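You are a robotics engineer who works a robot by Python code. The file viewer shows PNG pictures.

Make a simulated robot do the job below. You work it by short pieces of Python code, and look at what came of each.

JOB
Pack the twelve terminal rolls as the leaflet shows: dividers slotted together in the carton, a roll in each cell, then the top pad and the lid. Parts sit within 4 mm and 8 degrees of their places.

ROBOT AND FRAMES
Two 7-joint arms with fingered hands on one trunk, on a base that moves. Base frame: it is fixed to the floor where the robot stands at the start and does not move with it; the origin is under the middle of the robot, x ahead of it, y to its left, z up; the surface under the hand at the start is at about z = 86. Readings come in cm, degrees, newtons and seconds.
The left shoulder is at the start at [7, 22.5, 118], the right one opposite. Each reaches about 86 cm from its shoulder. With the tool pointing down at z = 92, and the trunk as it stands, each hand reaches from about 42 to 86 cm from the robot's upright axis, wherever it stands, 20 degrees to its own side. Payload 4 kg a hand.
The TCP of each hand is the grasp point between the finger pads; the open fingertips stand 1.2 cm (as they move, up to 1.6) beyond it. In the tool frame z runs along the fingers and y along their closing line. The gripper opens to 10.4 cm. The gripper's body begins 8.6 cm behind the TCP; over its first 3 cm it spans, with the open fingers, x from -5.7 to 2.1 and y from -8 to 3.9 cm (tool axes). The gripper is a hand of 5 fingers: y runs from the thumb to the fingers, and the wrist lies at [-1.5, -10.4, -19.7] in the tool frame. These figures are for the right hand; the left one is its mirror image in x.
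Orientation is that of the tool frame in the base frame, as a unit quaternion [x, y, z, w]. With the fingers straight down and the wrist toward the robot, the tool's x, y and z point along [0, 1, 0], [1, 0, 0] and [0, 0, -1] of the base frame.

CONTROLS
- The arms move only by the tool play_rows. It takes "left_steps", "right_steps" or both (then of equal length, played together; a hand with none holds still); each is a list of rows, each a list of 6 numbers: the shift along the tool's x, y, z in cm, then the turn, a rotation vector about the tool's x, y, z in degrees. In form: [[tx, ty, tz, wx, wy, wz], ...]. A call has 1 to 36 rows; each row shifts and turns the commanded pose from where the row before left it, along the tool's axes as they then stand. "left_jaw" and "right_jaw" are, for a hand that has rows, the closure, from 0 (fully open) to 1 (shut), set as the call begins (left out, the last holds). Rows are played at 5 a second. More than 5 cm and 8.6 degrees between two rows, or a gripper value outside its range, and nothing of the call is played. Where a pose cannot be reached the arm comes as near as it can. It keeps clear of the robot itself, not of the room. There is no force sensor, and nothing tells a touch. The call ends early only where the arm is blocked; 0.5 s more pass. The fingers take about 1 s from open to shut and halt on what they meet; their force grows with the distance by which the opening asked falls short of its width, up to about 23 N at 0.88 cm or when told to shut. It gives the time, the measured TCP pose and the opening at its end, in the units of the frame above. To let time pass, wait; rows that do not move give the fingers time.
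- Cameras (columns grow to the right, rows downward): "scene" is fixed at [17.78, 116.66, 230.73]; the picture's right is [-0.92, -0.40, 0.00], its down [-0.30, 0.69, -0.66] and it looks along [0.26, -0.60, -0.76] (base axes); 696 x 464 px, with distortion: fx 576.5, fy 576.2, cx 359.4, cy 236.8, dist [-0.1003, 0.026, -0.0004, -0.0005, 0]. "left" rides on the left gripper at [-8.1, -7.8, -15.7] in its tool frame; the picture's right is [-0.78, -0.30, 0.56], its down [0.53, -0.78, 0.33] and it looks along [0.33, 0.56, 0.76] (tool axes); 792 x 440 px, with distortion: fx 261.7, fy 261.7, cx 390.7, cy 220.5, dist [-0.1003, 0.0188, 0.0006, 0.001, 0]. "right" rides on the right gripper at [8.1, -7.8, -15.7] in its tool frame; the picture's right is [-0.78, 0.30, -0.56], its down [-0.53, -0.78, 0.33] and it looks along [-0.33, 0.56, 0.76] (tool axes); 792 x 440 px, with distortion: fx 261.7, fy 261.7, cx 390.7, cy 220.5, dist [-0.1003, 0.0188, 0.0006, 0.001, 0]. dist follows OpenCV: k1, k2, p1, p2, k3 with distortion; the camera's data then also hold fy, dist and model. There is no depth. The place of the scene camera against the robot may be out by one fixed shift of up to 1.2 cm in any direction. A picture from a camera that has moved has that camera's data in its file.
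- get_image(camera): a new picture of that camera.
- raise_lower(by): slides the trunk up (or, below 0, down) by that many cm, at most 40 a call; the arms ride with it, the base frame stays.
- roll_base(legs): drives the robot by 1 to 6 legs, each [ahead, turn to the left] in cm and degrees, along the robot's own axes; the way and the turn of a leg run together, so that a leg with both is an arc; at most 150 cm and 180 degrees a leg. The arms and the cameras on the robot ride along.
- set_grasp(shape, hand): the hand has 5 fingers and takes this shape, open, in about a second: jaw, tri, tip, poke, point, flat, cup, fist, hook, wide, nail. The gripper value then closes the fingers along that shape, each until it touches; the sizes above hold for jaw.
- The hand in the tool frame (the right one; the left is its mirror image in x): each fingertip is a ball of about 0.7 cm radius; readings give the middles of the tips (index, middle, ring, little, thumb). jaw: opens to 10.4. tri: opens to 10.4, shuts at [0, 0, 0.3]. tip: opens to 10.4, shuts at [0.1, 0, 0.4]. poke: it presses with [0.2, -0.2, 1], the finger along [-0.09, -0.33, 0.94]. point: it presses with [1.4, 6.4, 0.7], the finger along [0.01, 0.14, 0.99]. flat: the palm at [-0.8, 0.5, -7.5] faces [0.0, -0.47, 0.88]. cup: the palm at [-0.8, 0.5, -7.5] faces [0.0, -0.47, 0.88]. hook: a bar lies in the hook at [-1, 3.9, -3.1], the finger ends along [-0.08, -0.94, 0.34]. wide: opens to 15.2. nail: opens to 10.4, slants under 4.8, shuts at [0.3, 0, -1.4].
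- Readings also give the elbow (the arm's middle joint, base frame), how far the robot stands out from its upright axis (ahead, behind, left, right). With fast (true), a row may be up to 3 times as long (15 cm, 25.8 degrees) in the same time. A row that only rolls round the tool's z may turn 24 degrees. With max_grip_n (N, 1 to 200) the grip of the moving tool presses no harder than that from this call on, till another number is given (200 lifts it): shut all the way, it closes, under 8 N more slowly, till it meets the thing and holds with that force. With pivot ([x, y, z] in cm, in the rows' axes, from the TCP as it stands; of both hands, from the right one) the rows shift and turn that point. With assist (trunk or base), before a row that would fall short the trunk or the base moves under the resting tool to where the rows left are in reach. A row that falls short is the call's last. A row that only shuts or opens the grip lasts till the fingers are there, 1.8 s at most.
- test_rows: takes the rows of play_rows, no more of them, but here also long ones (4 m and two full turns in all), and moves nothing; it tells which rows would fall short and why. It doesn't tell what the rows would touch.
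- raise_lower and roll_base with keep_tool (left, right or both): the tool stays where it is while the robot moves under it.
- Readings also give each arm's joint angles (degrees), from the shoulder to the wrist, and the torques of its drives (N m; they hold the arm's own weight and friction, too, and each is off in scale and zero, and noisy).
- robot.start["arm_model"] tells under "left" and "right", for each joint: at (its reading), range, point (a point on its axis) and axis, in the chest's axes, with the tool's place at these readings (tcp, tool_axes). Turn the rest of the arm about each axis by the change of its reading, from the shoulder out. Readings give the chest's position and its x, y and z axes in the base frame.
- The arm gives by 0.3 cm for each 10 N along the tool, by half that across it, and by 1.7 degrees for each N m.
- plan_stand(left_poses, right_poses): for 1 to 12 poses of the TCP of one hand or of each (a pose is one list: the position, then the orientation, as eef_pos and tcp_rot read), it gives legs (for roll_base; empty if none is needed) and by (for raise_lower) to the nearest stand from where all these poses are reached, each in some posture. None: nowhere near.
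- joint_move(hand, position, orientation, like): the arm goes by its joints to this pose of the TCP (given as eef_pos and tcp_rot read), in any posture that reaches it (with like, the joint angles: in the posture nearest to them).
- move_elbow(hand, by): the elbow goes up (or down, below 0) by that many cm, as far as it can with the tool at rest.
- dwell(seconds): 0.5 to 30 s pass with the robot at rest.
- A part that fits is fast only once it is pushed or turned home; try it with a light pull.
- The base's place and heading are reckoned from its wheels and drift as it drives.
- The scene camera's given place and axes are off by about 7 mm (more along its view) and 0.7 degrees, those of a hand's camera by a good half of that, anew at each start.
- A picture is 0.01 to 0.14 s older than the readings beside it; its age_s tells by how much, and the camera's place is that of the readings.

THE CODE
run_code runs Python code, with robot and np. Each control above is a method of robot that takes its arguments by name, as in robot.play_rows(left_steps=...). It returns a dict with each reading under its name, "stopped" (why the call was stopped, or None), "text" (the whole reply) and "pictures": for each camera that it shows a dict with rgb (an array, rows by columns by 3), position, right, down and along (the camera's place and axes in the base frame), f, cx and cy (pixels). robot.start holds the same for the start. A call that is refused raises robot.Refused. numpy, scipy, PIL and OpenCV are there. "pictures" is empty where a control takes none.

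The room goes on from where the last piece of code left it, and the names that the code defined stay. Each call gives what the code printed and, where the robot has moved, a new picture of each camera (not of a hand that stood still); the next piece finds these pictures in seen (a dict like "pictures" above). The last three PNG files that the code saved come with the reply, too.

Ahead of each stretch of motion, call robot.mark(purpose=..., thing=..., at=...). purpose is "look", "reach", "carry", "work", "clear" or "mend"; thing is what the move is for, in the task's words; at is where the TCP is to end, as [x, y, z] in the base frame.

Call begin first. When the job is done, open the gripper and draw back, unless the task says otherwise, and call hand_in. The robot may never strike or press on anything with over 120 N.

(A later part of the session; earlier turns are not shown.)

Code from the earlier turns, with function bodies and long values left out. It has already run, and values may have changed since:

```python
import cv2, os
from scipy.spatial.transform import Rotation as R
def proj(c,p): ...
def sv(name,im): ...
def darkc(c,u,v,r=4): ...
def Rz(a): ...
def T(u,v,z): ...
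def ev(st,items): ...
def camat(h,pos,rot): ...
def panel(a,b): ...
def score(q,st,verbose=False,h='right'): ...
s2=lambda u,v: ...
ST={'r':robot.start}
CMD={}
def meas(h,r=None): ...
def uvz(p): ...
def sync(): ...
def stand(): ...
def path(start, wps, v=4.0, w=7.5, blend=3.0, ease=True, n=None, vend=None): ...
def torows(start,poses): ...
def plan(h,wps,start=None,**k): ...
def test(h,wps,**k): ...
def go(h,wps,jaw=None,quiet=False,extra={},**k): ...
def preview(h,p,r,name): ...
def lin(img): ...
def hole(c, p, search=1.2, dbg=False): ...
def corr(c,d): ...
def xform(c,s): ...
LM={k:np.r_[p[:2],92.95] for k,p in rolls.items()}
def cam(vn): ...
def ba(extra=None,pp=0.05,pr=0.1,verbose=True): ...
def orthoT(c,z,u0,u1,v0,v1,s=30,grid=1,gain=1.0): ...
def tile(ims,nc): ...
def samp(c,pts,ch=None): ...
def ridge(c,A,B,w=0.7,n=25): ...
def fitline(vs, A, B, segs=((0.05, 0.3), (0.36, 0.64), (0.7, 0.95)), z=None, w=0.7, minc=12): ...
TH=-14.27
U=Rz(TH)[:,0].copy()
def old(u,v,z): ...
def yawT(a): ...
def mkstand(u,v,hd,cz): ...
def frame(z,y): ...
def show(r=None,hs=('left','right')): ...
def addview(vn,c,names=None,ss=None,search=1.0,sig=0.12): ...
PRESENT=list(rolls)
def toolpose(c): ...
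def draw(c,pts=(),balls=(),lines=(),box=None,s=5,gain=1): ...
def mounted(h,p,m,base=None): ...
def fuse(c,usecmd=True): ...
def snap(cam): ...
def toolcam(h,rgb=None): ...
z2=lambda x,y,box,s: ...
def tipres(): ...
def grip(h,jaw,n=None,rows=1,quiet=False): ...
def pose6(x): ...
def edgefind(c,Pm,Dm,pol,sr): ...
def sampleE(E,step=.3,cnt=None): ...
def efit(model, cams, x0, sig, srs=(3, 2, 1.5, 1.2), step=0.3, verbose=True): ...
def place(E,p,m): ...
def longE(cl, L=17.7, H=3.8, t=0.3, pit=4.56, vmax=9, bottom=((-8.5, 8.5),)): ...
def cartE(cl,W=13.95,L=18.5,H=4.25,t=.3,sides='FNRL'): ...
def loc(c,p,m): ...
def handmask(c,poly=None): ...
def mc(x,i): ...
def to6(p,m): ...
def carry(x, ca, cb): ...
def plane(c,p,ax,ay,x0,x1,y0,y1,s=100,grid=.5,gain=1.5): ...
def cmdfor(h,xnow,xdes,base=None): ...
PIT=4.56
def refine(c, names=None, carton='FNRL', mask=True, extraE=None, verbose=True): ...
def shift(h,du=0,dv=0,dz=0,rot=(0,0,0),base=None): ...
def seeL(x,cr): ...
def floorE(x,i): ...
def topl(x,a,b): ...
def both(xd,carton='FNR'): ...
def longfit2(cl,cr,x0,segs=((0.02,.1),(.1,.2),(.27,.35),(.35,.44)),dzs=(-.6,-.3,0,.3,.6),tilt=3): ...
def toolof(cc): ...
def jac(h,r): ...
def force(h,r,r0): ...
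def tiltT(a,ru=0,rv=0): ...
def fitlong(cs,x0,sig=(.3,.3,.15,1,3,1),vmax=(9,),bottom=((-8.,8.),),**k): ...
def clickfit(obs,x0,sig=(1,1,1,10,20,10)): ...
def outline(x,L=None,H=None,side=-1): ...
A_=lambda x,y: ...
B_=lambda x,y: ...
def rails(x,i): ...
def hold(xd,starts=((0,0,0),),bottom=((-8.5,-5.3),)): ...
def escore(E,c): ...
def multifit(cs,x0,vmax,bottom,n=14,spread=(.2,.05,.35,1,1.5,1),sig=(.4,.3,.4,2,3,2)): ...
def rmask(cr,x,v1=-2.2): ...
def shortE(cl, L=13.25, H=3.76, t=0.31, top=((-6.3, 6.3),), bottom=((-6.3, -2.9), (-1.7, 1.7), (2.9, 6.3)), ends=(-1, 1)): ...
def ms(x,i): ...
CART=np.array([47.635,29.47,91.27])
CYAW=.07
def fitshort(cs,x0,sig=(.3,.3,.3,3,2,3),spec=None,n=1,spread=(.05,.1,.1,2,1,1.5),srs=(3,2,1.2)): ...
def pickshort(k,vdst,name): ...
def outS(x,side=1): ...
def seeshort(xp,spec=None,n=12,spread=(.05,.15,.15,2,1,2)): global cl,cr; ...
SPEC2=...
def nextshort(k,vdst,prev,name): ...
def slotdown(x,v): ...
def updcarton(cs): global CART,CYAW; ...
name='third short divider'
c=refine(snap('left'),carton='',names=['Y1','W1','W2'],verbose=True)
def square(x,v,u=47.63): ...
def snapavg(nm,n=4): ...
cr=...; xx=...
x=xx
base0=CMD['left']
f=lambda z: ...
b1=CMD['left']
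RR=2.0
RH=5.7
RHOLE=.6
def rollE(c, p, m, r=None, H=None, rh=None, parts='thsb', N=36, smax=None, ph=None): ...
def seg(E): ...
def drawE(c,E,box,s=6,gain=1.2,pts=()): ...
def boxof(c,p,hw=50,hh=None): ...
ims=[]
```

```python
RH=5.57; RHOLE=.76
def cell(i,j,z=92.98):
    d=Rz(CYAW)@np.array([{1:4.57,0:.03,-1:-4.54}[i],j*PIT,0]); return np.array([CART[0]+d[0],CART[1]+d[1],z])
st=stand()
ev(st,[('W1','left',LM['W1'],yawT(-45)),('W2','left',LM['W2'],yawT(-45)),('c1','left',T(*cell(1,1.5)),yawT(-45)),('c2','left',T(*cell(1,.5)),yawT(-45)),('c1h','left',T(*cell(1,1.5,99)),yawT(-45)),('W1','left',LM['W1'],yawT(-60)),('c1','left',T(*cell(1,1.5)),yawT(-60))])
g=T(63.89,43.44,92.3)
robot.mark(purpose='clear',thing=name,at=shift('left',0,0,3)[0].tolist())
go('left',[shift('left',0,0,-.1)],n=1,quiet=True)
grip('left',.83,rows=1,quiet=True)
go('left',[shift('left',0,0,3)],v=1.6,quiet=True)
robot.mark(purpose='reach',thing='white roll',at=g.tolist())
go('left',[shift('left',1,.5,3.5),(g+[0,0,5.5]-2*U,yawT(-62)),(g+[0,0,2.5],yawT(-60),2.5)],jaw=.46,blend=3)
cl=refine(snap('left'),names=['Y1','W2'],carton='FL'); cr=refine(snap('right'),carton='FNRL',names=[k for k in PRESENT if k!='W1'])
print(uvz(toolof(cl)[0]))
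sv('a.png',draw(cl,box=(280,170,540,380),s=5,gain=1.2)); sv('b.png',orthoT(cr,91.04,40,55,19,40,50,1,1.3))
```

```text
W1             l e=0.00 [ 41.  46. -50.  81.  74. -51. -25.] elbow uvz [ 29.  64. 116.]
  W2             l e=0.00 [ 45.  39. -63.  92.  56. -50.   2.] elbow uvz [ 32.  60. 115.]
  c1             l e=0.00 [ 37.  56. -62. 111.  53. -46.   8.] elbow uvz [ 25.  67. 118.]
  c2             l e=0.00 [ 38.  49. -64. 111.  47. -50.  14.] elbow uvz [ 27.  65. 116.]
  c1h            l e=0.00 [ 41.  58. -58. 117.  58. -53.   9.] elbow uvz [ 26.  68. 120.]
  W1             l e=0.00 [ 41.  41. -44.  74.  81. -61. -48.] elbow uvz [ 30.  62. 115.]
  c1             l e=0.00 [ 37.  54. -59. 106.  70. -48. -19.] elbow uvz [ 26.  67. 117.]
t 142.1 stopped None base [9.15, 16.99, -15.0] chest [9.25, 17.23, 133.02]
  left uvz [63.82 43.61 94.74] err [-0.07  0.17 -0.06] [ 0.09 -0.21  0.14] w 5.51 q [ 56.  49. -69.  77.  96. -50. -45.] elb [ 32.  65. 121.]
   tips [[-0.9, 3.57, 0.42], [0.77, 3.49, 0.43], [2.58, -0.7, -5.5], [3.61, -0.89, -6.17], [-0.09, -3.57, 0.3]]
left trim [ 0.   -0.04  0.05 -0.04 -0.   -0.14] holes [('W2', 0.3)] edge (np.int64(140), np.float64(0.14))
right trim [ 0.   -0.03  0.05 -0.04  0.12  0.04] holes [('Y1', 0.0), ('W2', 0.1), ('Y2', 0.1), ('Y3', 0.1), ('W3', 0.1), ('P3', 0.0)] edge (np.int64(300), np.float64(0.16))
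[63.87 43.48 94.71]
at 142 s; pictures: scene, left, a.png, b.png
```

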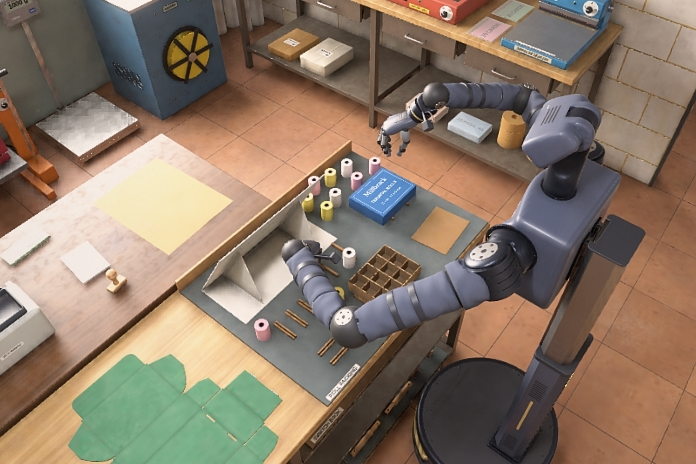

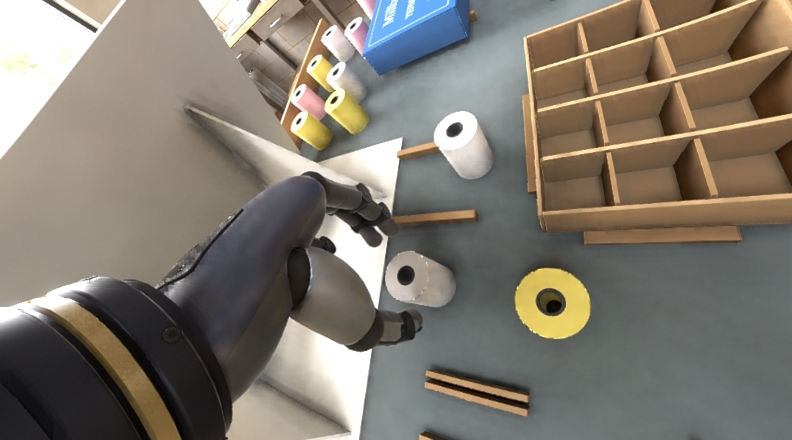

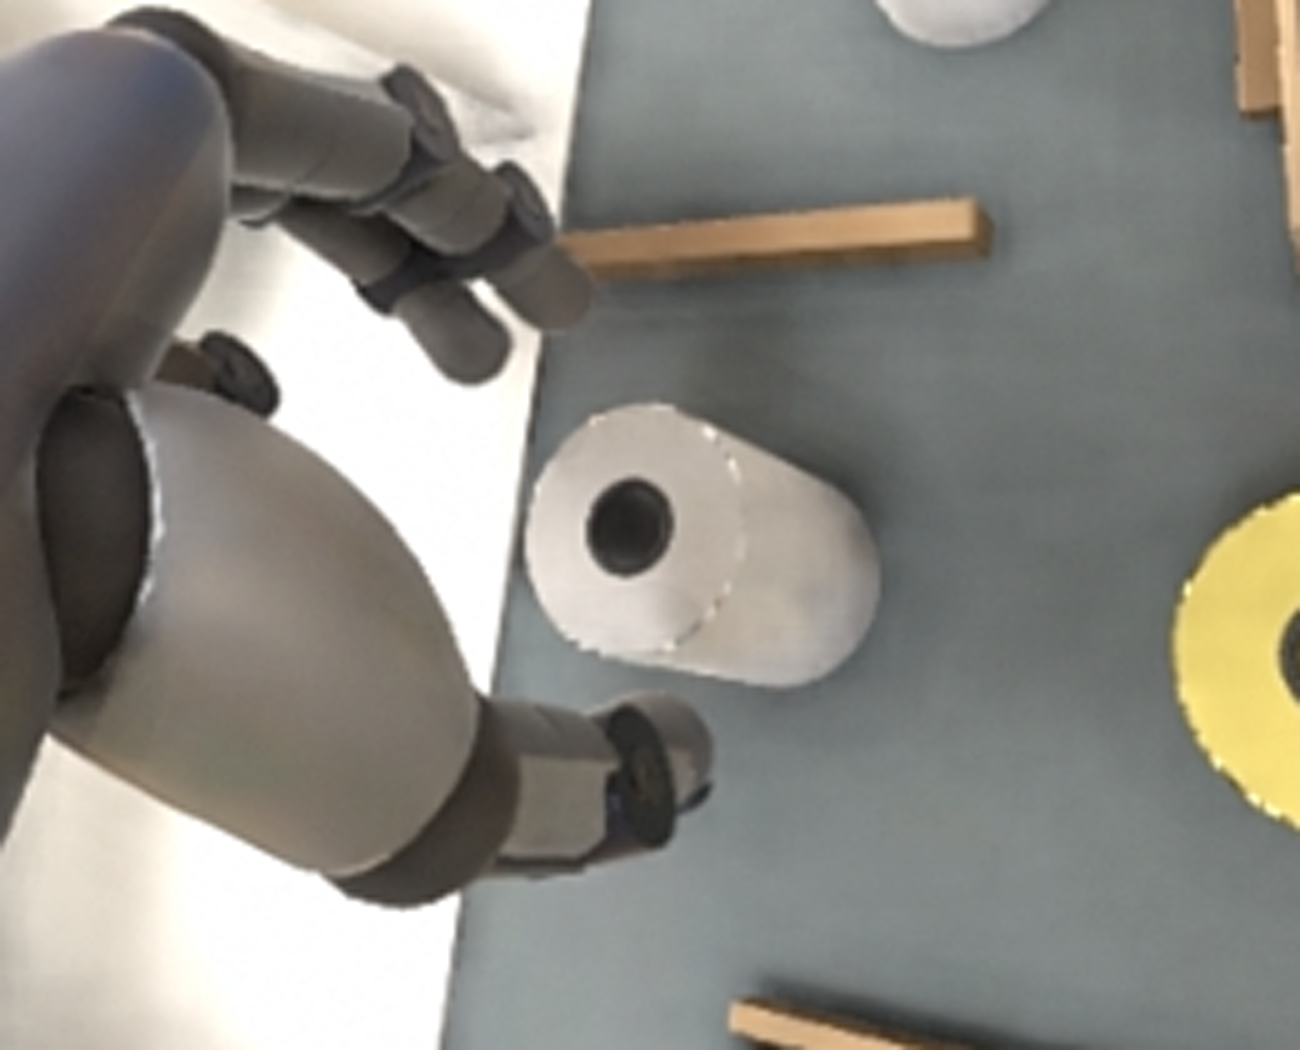

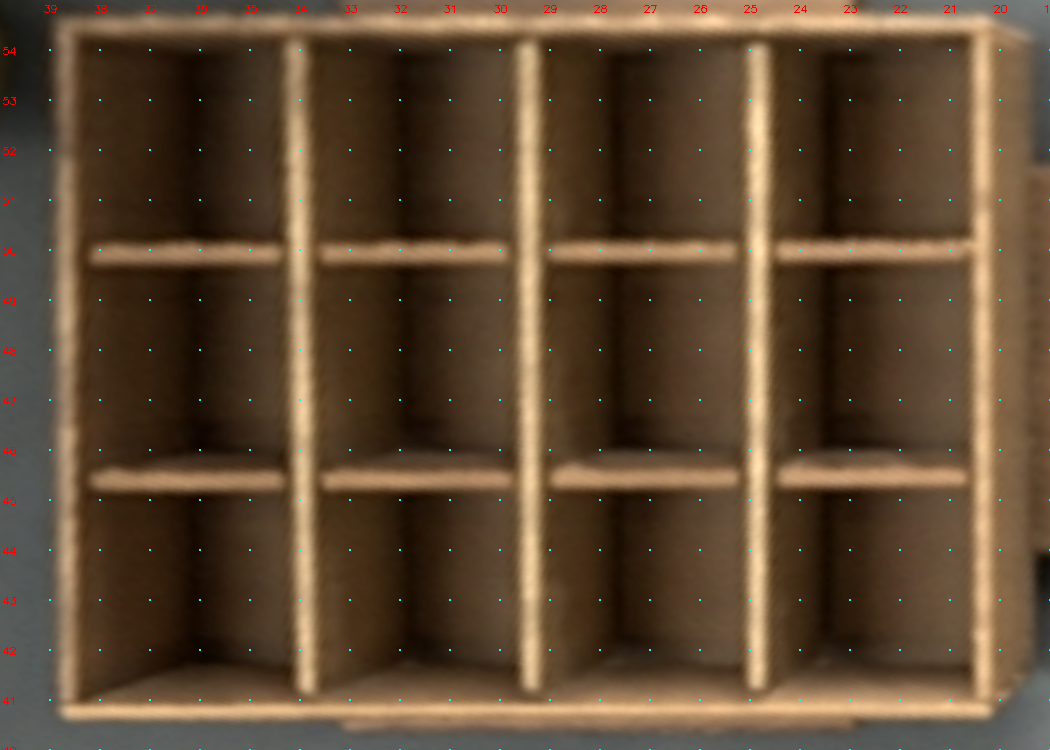

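```python
def tipsof(h,r=None): return np.array((r or ST['r'])[h+'_fingertips'],float)
def fingermask(c,h,tool,which=(4,),rad=.95,L=5,base=None):
    # mask of the finger ends of hand h (tool pose given) in camera c
    mk=np.zeros(c['rgb'].shape[:2],np.uint8) if base is None else base.copy(); p,m=tool; tp=tipsof(h)
    for i in which:
        d=np.array([0,-.3 if i==4 else .35,-.94])
        for s in np.linspace(0,L,14):
            q=p+m@(tp[i]+d*s); rr=(rad-.1+.08*s)*c['f']/((q-c['position'])@c['along']) if 'f' in c else 12
            cv2.circle(mk,tuple(int(round(a)) for a in proj(c,q)[0]),int(rr+1.5),1,-1)
    return mk
def fitroll(cs,x0,sig=(.3,.3,.06,2,2),parts=None,n=1,spread=(.1,.1,0,1,1),srs=(3,2,1.2),smax=None,say=True):
    parts=parts or ['thsb']*len(cs)
    def md(x,i):
        p,m=pose6(np.r_[x,0]); return rollE(cs[i],p,m,parts=parts[i],smax=smax)
    rg_=np.random.default_rng(2); best=None
    for k in range(n):
        xs=np.array(x0[:5],float)+(rg_.normal(size=5)*np.array(spread) if k else 0)
        x=efit(md,cs,xs,sig,step=1.,srs=srs,verbose=False); s=sum(escore(md(x,i),c) for i,c in enumerate(cs))
        if best is None or s>best[0]: best=(s,x)
    x=np.r_[best[1],0]; p,m=pose6(x)
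    if say: print(' roll',x[:5].round(2).tolist(),'bottom',uvz(p-m[:,2]*5.7),'score',round(best[0]))
    return x,[md(best[1],i) for i in range(len(cs))]
print([k for k in cl if k!='rgb'])
xr,E=fitroll([cl],[63.89,43.44,92.72,0,0],sig=(.3,.3,.01,.01,.01))
tl=uvz(toolof(cl)[0]); d=xr[:3]-tl; print('off',d)
go('left',[shift('left',d[0]+.03,d[1]-.06,92.3-tl[2])],v=1.3,quiet=True)
grip('left',1,7)
PRESENT.remove('W1')
cg=refine(snap('left'),names=['Y1','W2'],carton='FL'); cg['mask']=fingermask(cg,'left',toolof(cg),base=cg['mask']*0)
xg,E=fitroll([cg],np.r_[xr[:3],0,0],sig=(.3,.3,.02,1,1)); print('tool',uvz(toolof(cg)[0]))
im=drawE(cg,E[0],(340,190,480,330),s=7); sv('c.png',tile([im,cv2.resize(np.repeat(cg['mask'][190:330,340:480,None]*255,3,2),None,fx=3,fy=3)],2))
```

```text
['position', 'right', 'down', 'along', 'f', 'cx', 'cy', 'fy', 'dist', 'model', 'age_s', 'name', 'id', 'cmd', 'reading', 'raw', 'tool', 'fused', 'mask']
 roll [63.89, 43.49, 92.72, -0.0, -0.0] bottom [63.89 43.49 87.02] score 687
off [ 0.02  0.01 -1.99]
t 144.5 stopped None base [9.15, 16.99, -15.0] chest [9.28, 17.24, 133.02]
  left uvz [63.88 43.48 92.3 ] err [-0.06  0.09 -0.09] [ 0.09 -0.21  0.14] w 3.31 q [ 54.  48. -69.  74.  96. -49. -48.] elb [ 31.  64. 120.]
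   tips [[-0.9, 2.38, 0.36], [0.87, 2.33, 0.5], [2.5, -0.68, -5.68], [3.7, -0.78, -6.39], [-0.07, -2.52, 0.34]]
left trim [-0.02  0.04  0.04 -0.05 -0.06 -0.03] holes [('W2', 0.3)] edge (np.int64(134), np.float64(0.15))
 roll [63.82, 43.58, 92.71, 0.48, -1.1] bottom [63.93 43.63 87.01] score 961
tool [63.95 43.45 92.32]
at 144 s; pictures: scene, left, c.png
```

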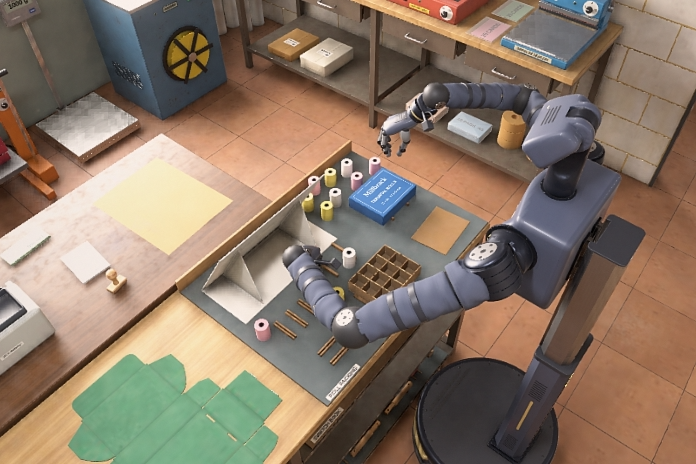

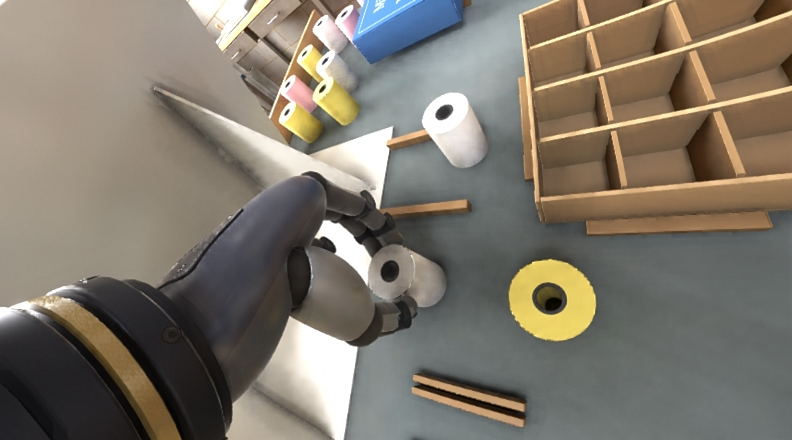

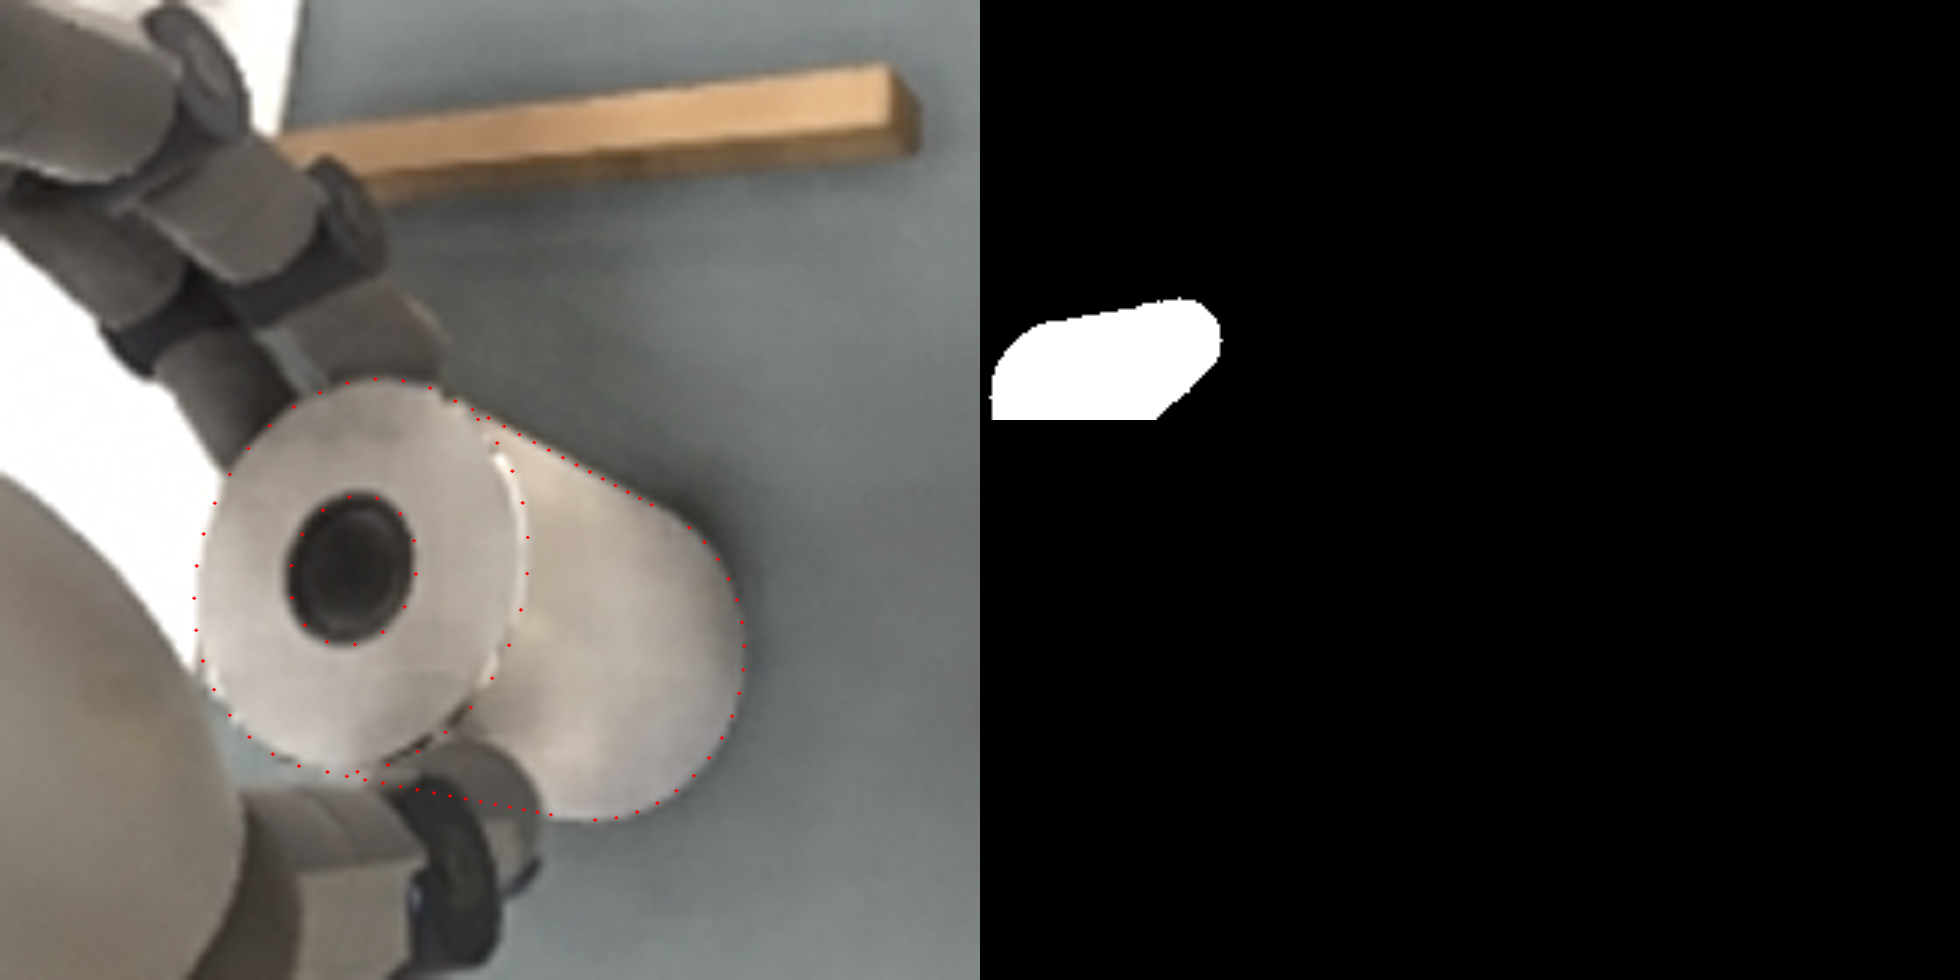

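```python
def inhand(x,c):
    p,m=pose6(x); tp,tm=toolof(c); return tm.T@(p-tp),tm.T@m[:,2]
def toolfor(ih,top,yaw):
    # tool pose that holds the roll upright with its top centre at `top` (uvz)
    m=yawT(yaw); a=m@ih[1]; ax=np.cross(a,[0,0,1.]); m=R.from_rotvec(ax*np.arcsin(min(1,np.linalg.norm(ax)))/max(1e-9,np.linalg.norm(ax))).as_matrix()@m
    return T(*top)-m@ih[0],m
def seeroll(h,ih,other=True,names=None,carton=('FNRL','FNRL'),parts=('thsb','sb'),smax=None,sig=(.3,.3,.05,2,2),n=3):
    global ca,cb
    o='right' if h=='left' else 'left'
    ca=refine(snap(h),names=names,carton=carton[0],verbose=False); tl=toolof(ca); ca['mask']=fingermask(ca,h,tl); cs=[ca]
    if other:
        cb=refine(snap(o),names=names,carton=carton[1],verbose=False); cb['mask']=fingermask(cb,h,tl,which=(0,1,4),base=cb['mask']); cs.append(cb)
    p=uvz(tl[0]+tl[1]@ih[0]); a=Rz(-TH)@tl[1]@ih[1]; x0=np.r_[p,-np.degrees(a[1]),np.degrees(a[0])]; print(' pred',x0,'tool',uvz(tl[0]))
    x,E=fitroll(cs,x0,sig=sig,parts=parts[:len(cs)],n=n,spread=(.05,.05,0,1,1),smax=smax)
    mid=pose6(x)[0]-[0,0,3]
    sv('a.png',tile([drawE(c_,e,boxof(c_,mid,70 if i==0 else 50),s=6 if i==0 else 8) for i,(c_,e) in enumerate(zip(cs,E))],2))
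    return x
ih=inhand(np.r_[xg[:3],0,0,0],cg); print(ih)
dst=cell(1,1.5); hov=toolfor(ih,np.r_[dst[:2],97.5],-60); hov=(hov[0]-T(0,.08,0),hov[1])
robot.mark(purpose='carry',thing='white roll',at=(hov[0]-[0,0,4.5]).tolist())
go('left',[shift('left',0,0,1)+(1.2,),shift('left',0,0,7),(hov[0]+[0,0,2.2],hov[1]),hov+(1.5,)],blend=2.5)
x=seeroll('left',ih); print('cell',dst)
```

```text
(array([-0.04, -0.17, -0.39]), array([ 0.,  0., -1.]))
t 146.8 stopped None base [9.15, 16.99, -15.0] chest [9.28, 17.2, 133.37]
  left uvz [52.38 36.05 96.93] err [ 0.04 -0.   -0.18] [ 0.01 -0.06  0.14] w 3.29 q [ 53.  59. -75. 110.  74. -44. -13.] elb [ 28.  68. 123.]
   tips [[-0.95, 2.21, 0.42], [0.91, 2.21, 0.37], [2.53, -0.41, -6.54], [3.73, -0.58, -7.01], [-0.07, -2.52, 0.34]]
 pred [52.26 36.2  97.53  0.02  0.06] tool [52.39 36.08 97.13]
 roll [52.4, 36.14, 97.46, 0.72, 1.22] bottom [52.28 36.21 91.76] score 1464
cell [52.21 36.26 92.98]
at 147 s; pictures: scene, left, a.png
```

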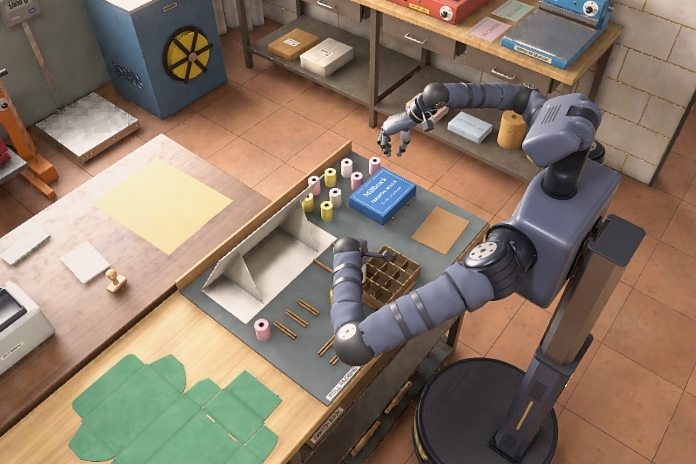

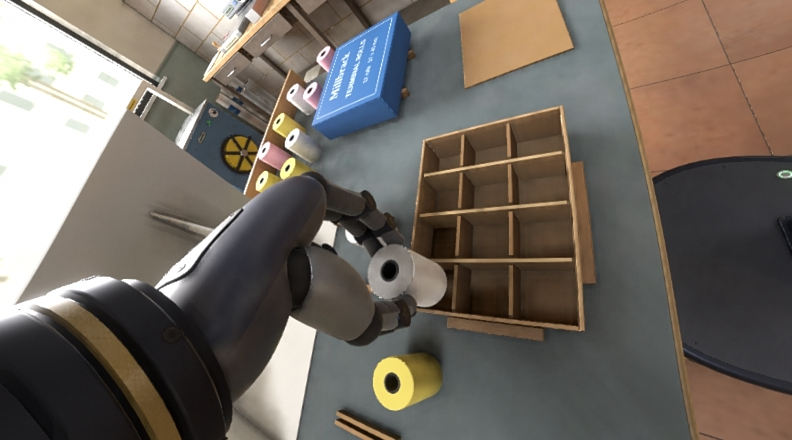

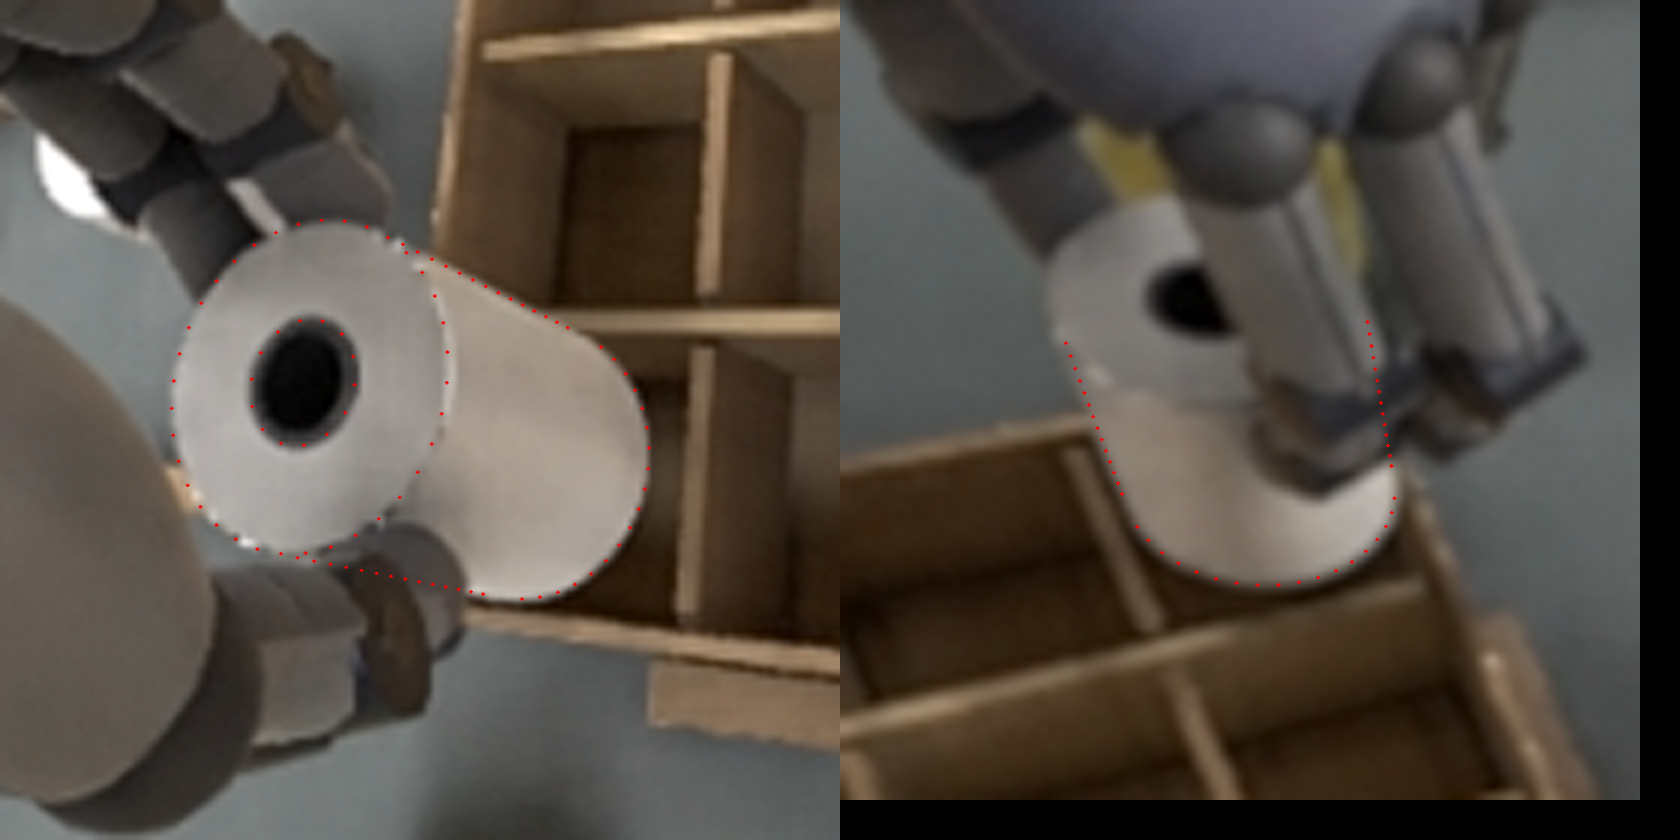

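```python
def lower(h,x,dst,k=.7,zend=92.97,v=1.0):
    # bring the roll's foot over dst, take out most of its lean, and sink it
    p,m=pose6(x); foot=uvz(p-m[:,2]*5.7); b0=CMD[h]
    def f(z):
        xd=np.r_[0,0,0,x[3]*(1-k),x[4]*(1-k),0]; up=Rz(-TH)@pose6(xd)[1][:,2]
        xd[:3]=np.r_[dst[:2],z-5.7]+up*5.7; return cmdfor(h,x,xd,base=b0)
    r0=ST['r']
    go(h,[f(x[2]-.12)+(.2,),f(96.3)+(.55,),f(93.5)+(v,),f(zend)+(.55,)],blend=0,quiet=True,ease=False)
    show(hs=(h,)); print('  F',force(h,ST['r'],r0))
lower('left',x,[52.21,36.29])
ih=inhand(x,ca)
x=seeroll('left',ih,parts=('th','th'),sig=(.3,.3,.3,.5,.5))
```

```text
t 148.6 stopped None base [9.15, 16.99, -15.0] chest [9.26, 17.2, 133.38]
  left uvz [52.17 36.25 92.4 ] err [-0.01  0.07 -0.22] [0.16 0.15 0.14] w 3.27 q [ 48.  57. -76. 106.  72. -38. -16.] elb [ 28.  68. 121.]
   tips [[-0.95, 2.21, 0.42], [0.91, 2.21, 0.37], [2.53, -0.41, -6.54], [3.73, -0.58, -7.01], [-0.07, -2.52, 0.34]]
  F [ 1.86 -1.15  0.37]
 pred [52.32 36.3  92.89  0.38  0.32] tool [52.3  36.23 92.57]
 roll [52.24, 36.32, 92.96, 0.54, 0.11] bottom [52.23 36.38 87.26] score 859
at 149 s; pictures: scene, left, a.png
```

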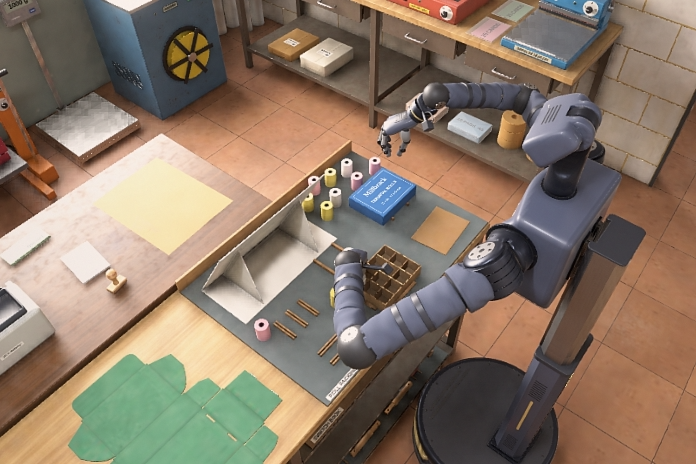

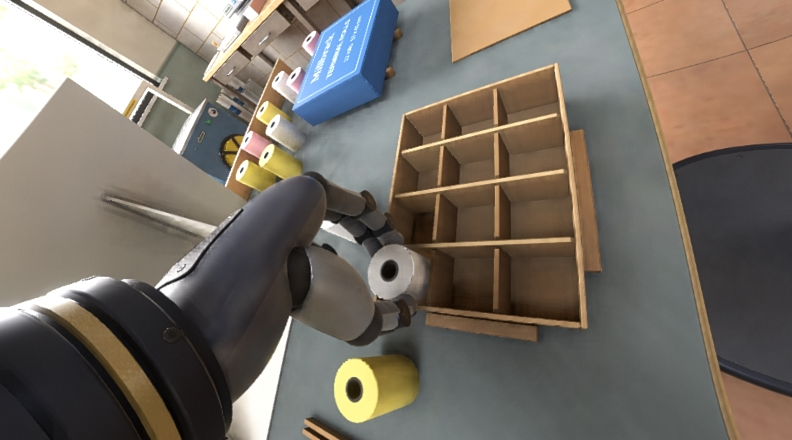

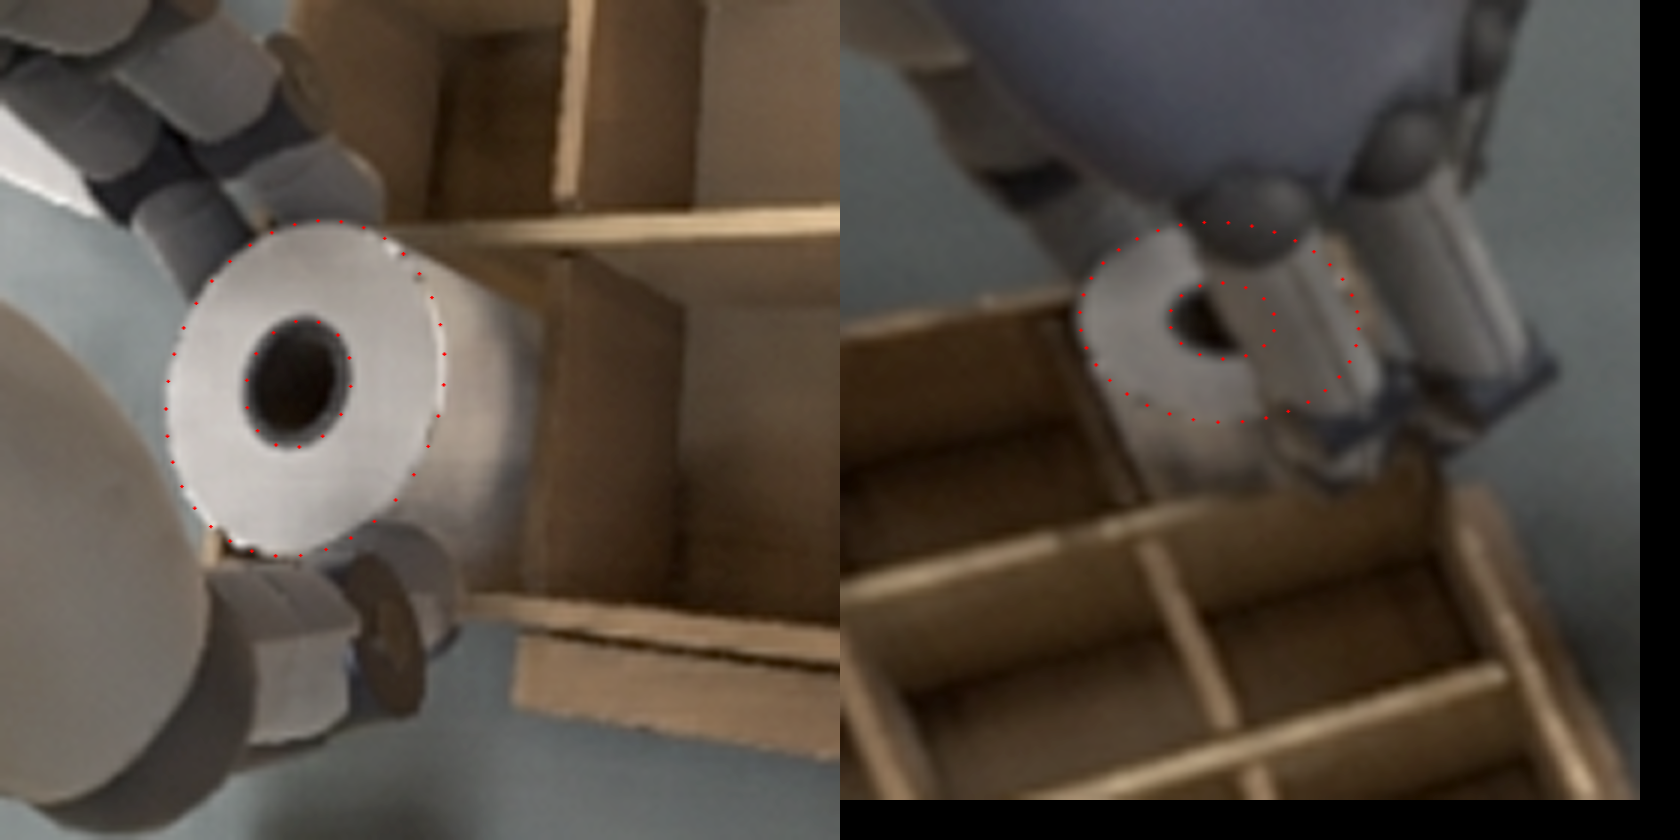

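```python
RHOLE=.79
PLACED={}
def letgo(h,thing,jaw=.55):
    robot.mark(purpose='clear',thing=thing,at=shift(h,0,0,3)[0].tolist())
    grip(h,jaw,rows=1,quiet=True)
def pickroll(h,k,yaw,thing,via=(),names=None,carton='',n=7,bias=(0,0),rise=4.5):
    global cg
    u=uvz(LM[k]); g=T(u[0]-bias[0],u[1]-bias[1],92.3)
    robot.mark(purpose='reach',thing=thing,at=g.tolist())
    go(h,list(via)+[(g+[0,0,rise],yawT(yaw)),(g+[0,0,2.3],yawT(yaw),2)],blend=2,quiet=True)
    PRESENT.remove(k)
    c=refine(snap(h),names=names,carton=carton,verbose=False); c['mask']=None
    xr,E=fitroll([c],[u[0],u[1],92.72,0,0],sig=(.3,.3,.01,.01,.01),n=3,spread=(.15,.15,0,0,0))
    tl=toolof(c); d=xr[:3]-uvz(tl[0]+tl[1]@np.array(AIM[h])); print(' off',d)
    assert np.linalg.norm(d[:2])<.7
    go(h,[shift(h,d[0],d[1],92.3-uvz(tl[0])[2])],v=1.3,quiet=True)
    grip(h,1,n,quiet=True); print(' width',ST['r'][h+'_gripper_width'],tipsof(h).tolist())
    cg=refine(snap(h),names=names,carton=carton,verbose=False); cg['mask']=fingermask(cg,h,toolof(cg))
    xg,E=fitroll([cg],np.r_[xr[:3],0,0],sig=(.3,.3,.01,.3,.3)); ih=inhand(xg,cg); print(' in hand',ih[0])
    sv('c.png',drawE(cg,E[0],boxof(cg,pose6(xg)[0]-[0,0,2],70),s=6))
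    assert 2.9<ST['r'][h+'_gripper_width']<4.3
    return ih
def bring(h,ih,i,j,yaw,thing,via=(),bias=(0,0),up=7.2,v=4):
    dst=cell(i,j); hov=toolfor(ih,np.r_[dst[0]-bias[0],dst[1]-bias[1],97.5],yaw)
    robot.mark(purpose='carry',thing=thing,at=(hov[0]-[0,0,4.5]).tolist())
    go(h,[shift(h,0,0,1)+(1.2,),shift(h,0,0,up+1.2)]+list(via)+[(hov[0]+[0,0,3.8],hov[1]),(hov[0]+[0,0,1.6],hov[1],1.8),hov+(1.2,)],blend=1.8,quiet=True,v=v)
    print('cell',dst); return dst
AIM={'left':(-.04,-.12,0),'right':(0,0,0)}
PLACED['W1']=(1,1.5)
letgo('left','white roll')
ih=pickroll('left','W2',-45,'white roll',via=[shift('left',0,0,4.2)+(2,)],names=['Y1'],carton='NRL',bias=(0,.03))
dst=bring('left',ih,1,.5,-45,'white roll',bias=(.08,0))
x=seeroll('left',ih)
```

```text
roll [60.74, 30.68, 92.72, 0.0, 0.0] bottom [60.74 30.68 87.02] score 1247
 off [ 0.16 -0.05 -1.77]
 width 3.37 [[-0.94, 2.31, 0.4], [0.8, 2.25, 0.4], [2.56, -0.67, -6.0], [3.45, -0.79, -6.63], [0.01, -2.62, 0.25]]
 roll [60.71, 30.61, 92.71, 0.3, -0.41] bottom [60.75 30.64 87.01] score 928
 in hand [-0.09 -0.11 -0.4 ]
cell [52.23 31.7  92.98]
 pred [52.25 31.73 97.46  0.1  -0.15] tool [52.39 31.71 97.06]
 roll [52.23, 31.72, 97.43, 0.45, -0.49] bottom [52.28 31.77 91.73] score 1402
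at 157 s; pictures: scene, left, c.png, a.png
```

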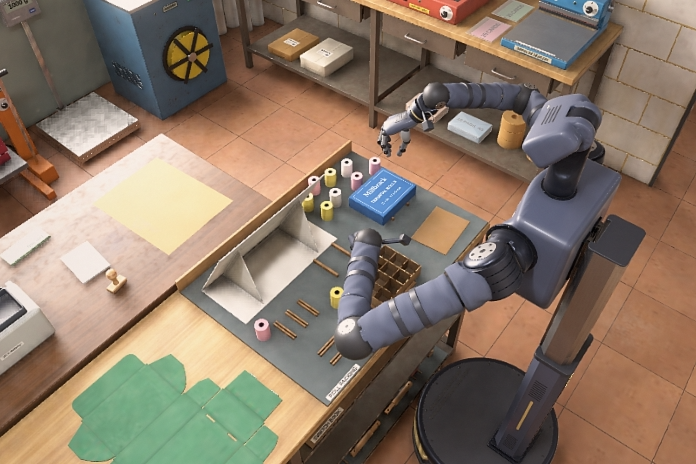

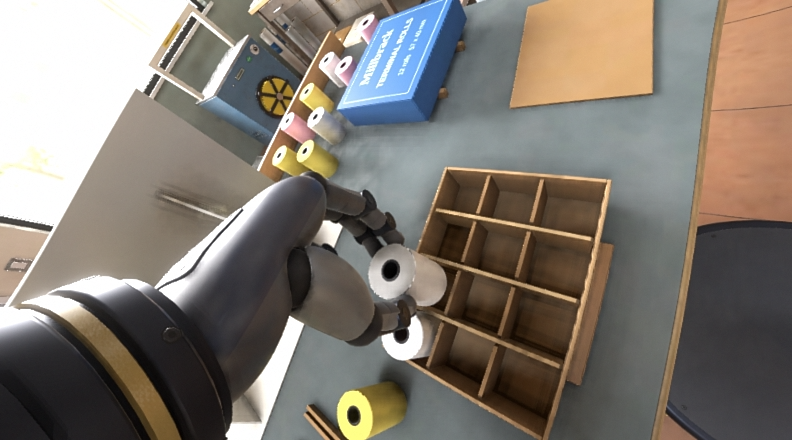

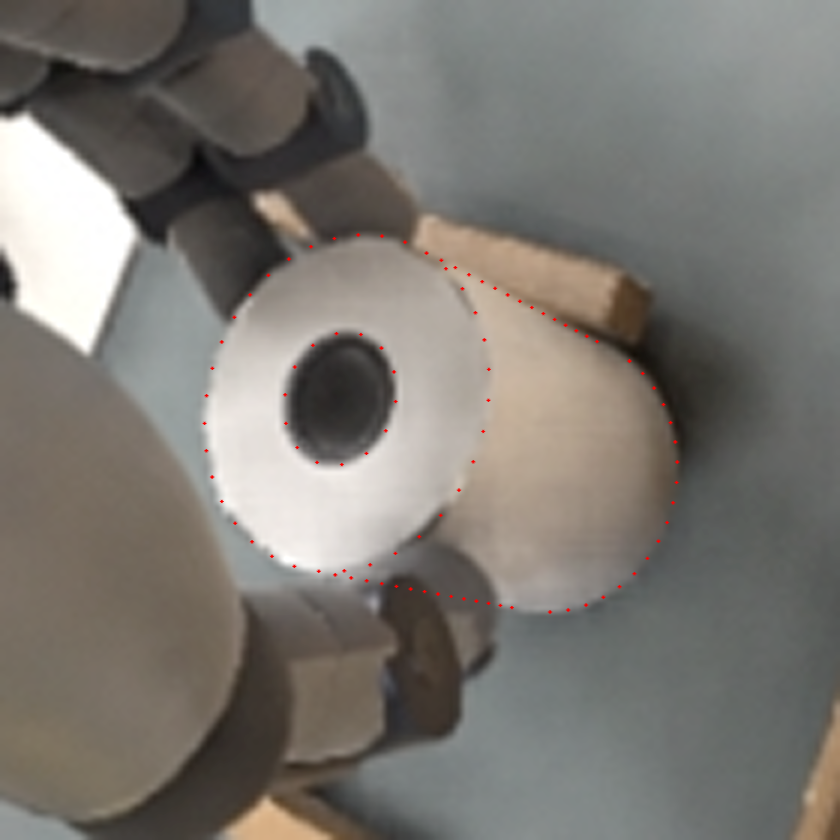

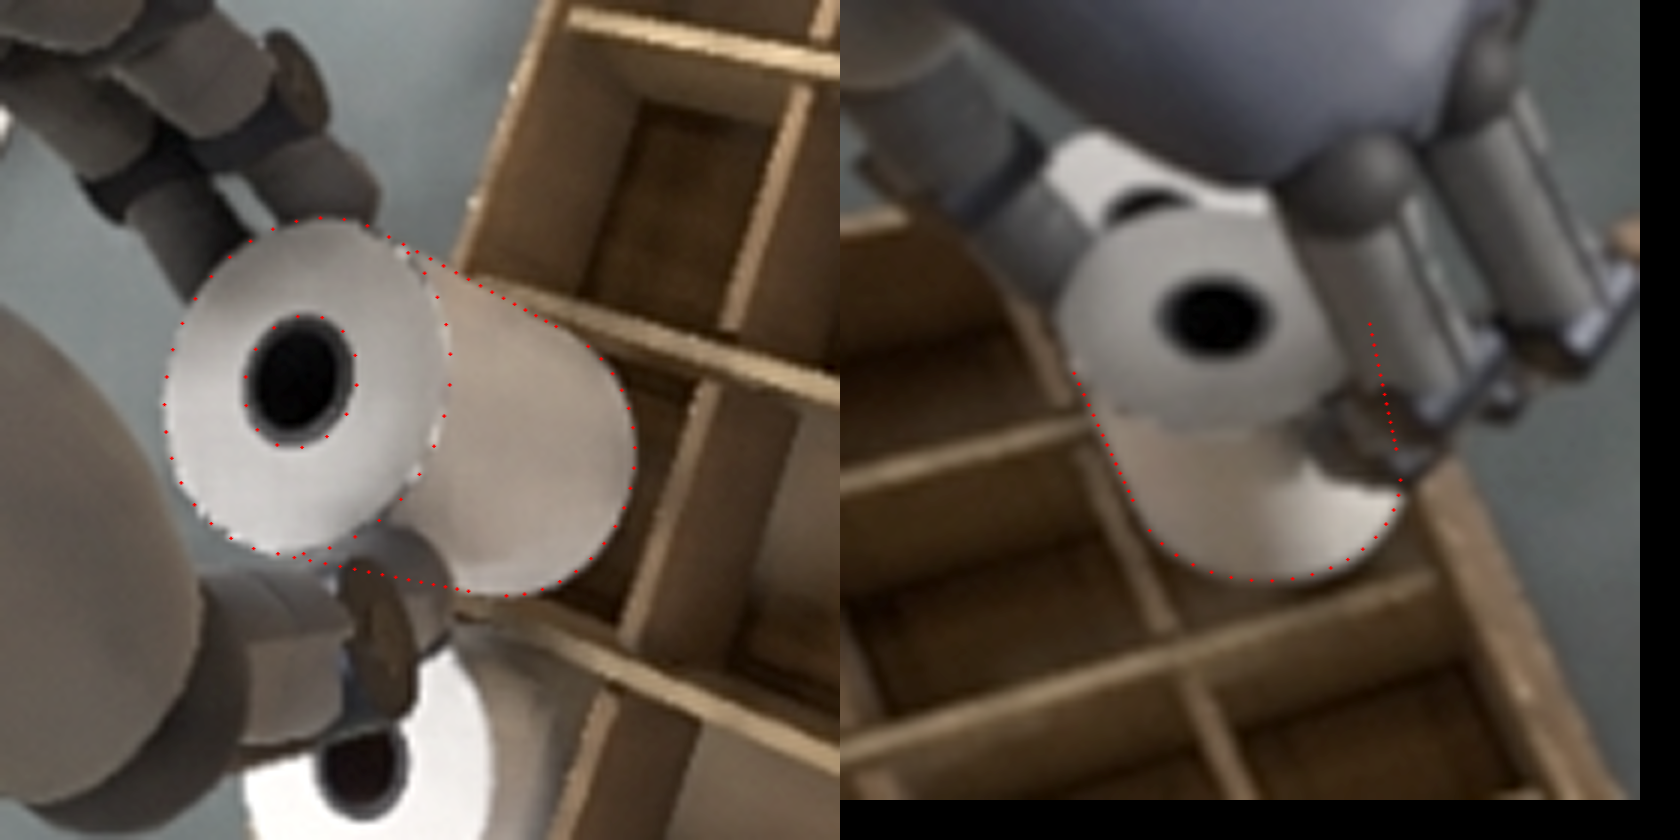

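```python
KEEP={'l1':ca,'r1':cb}
lower('left',x,[52.22,31.72])
ih=inhand(x,ca)
x=seeroll('left',ih,parts=('th','th'),sig=(.3,.3,.3,.5,.5)); KEEP['l2']=ca
print(ST['r']['text'][:1500])
```

```text
t 158.2 stopped None base [9.15, 16.99, -15.0] chest [9.25, 17.36, 133.24]
  left uvz [52.4  31.66 92.58] err [ 0.14 -0.   -0.06] [ 0.14 -0.28  0.12] w 3.37 q [ 47.  51. -76. 110.  47. -45.  20.] elb [ 29.  66. 118.]
   tips [[-0.94, 2.31, 0.4], [0.8, 2.25, 0.4], [2.48, -0.46, -6.55], [3.72, -0.67, -7.06], [0.01, -2.62, 0.25]]
  F [-0.17  0.74  2.03]
 pred [52.26 31.68 93.02  0.16 -0.03] tool [52.42 31.66 92.65]
 roll [52.26, 31.69, 93.07, -2.15, 1.55] bottom [52.11 31.48 87.38] score 856
t: 158.2
left_eef_pos: [58.59, 17.77, 92.58]
left_tcp_rot: [0.964, 0.266, -0.006, 0.001]
left_gripper_width: 3.37
left_shape: tri
left_fingertips: [[-0.94, 2.31, 0.4], [0.8, 2.25, 0.4], [2.48, -0.46, -6.55], [3.72, -0.67, -7.06], [0.01, -2.62, 0.25]]
left_joint angles: [47.3, 50.8, -75.7, 109.9, 47.4, -45.0, 19.7]
left_joint torques: [10.68, 2.88, 5.71, 2.74, -0.12, 0.54, -0.01]
left_elbow: [44.31, 56.39, 118.31]
right_eef_pos: [61.15, -6.58, 117.96]
right_tcp_rot: [0.581, 0.814, 0.002, -0.001]
right_gripper_width: 1.5
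right_shape: jaw
right_fingertips: [[0.59, 1.52, 0.46], [-1.13, 1.52, 0.33], [-2.74, 1.53, 0.04], [-4.17, 1.78, -1.17], [0.0, -1.5, 0.23]]
right_joint angles: [80.6, 40.5, -69.9, 105.1, 69.0, -72.5, 29.4]
right_joint torques: [16.34, 0.72, 6.96, 0.8, -0.36, 0.67, 0.05]
right_elbow: [30.27, -32.71, 129.51]
left joints allow a turn about the tool's z of: [190.0, -150.0]
trunk travel left (down, up): [-82.6, 11.4]
robot x, y, heading: [9.15, 16.99, -15.0]
stands out: [62.5, 27.0, 54.1, 49.9]
chest position: [9.25, 17.36, 133.24]
chest axes: [[0.9661, -0.2583, -0.0002], [0.2583, 0.9661, -0.0001], [0.0002, 0.0001, 1.0]]
at 158 s; pictures: scene, left, a.png
```

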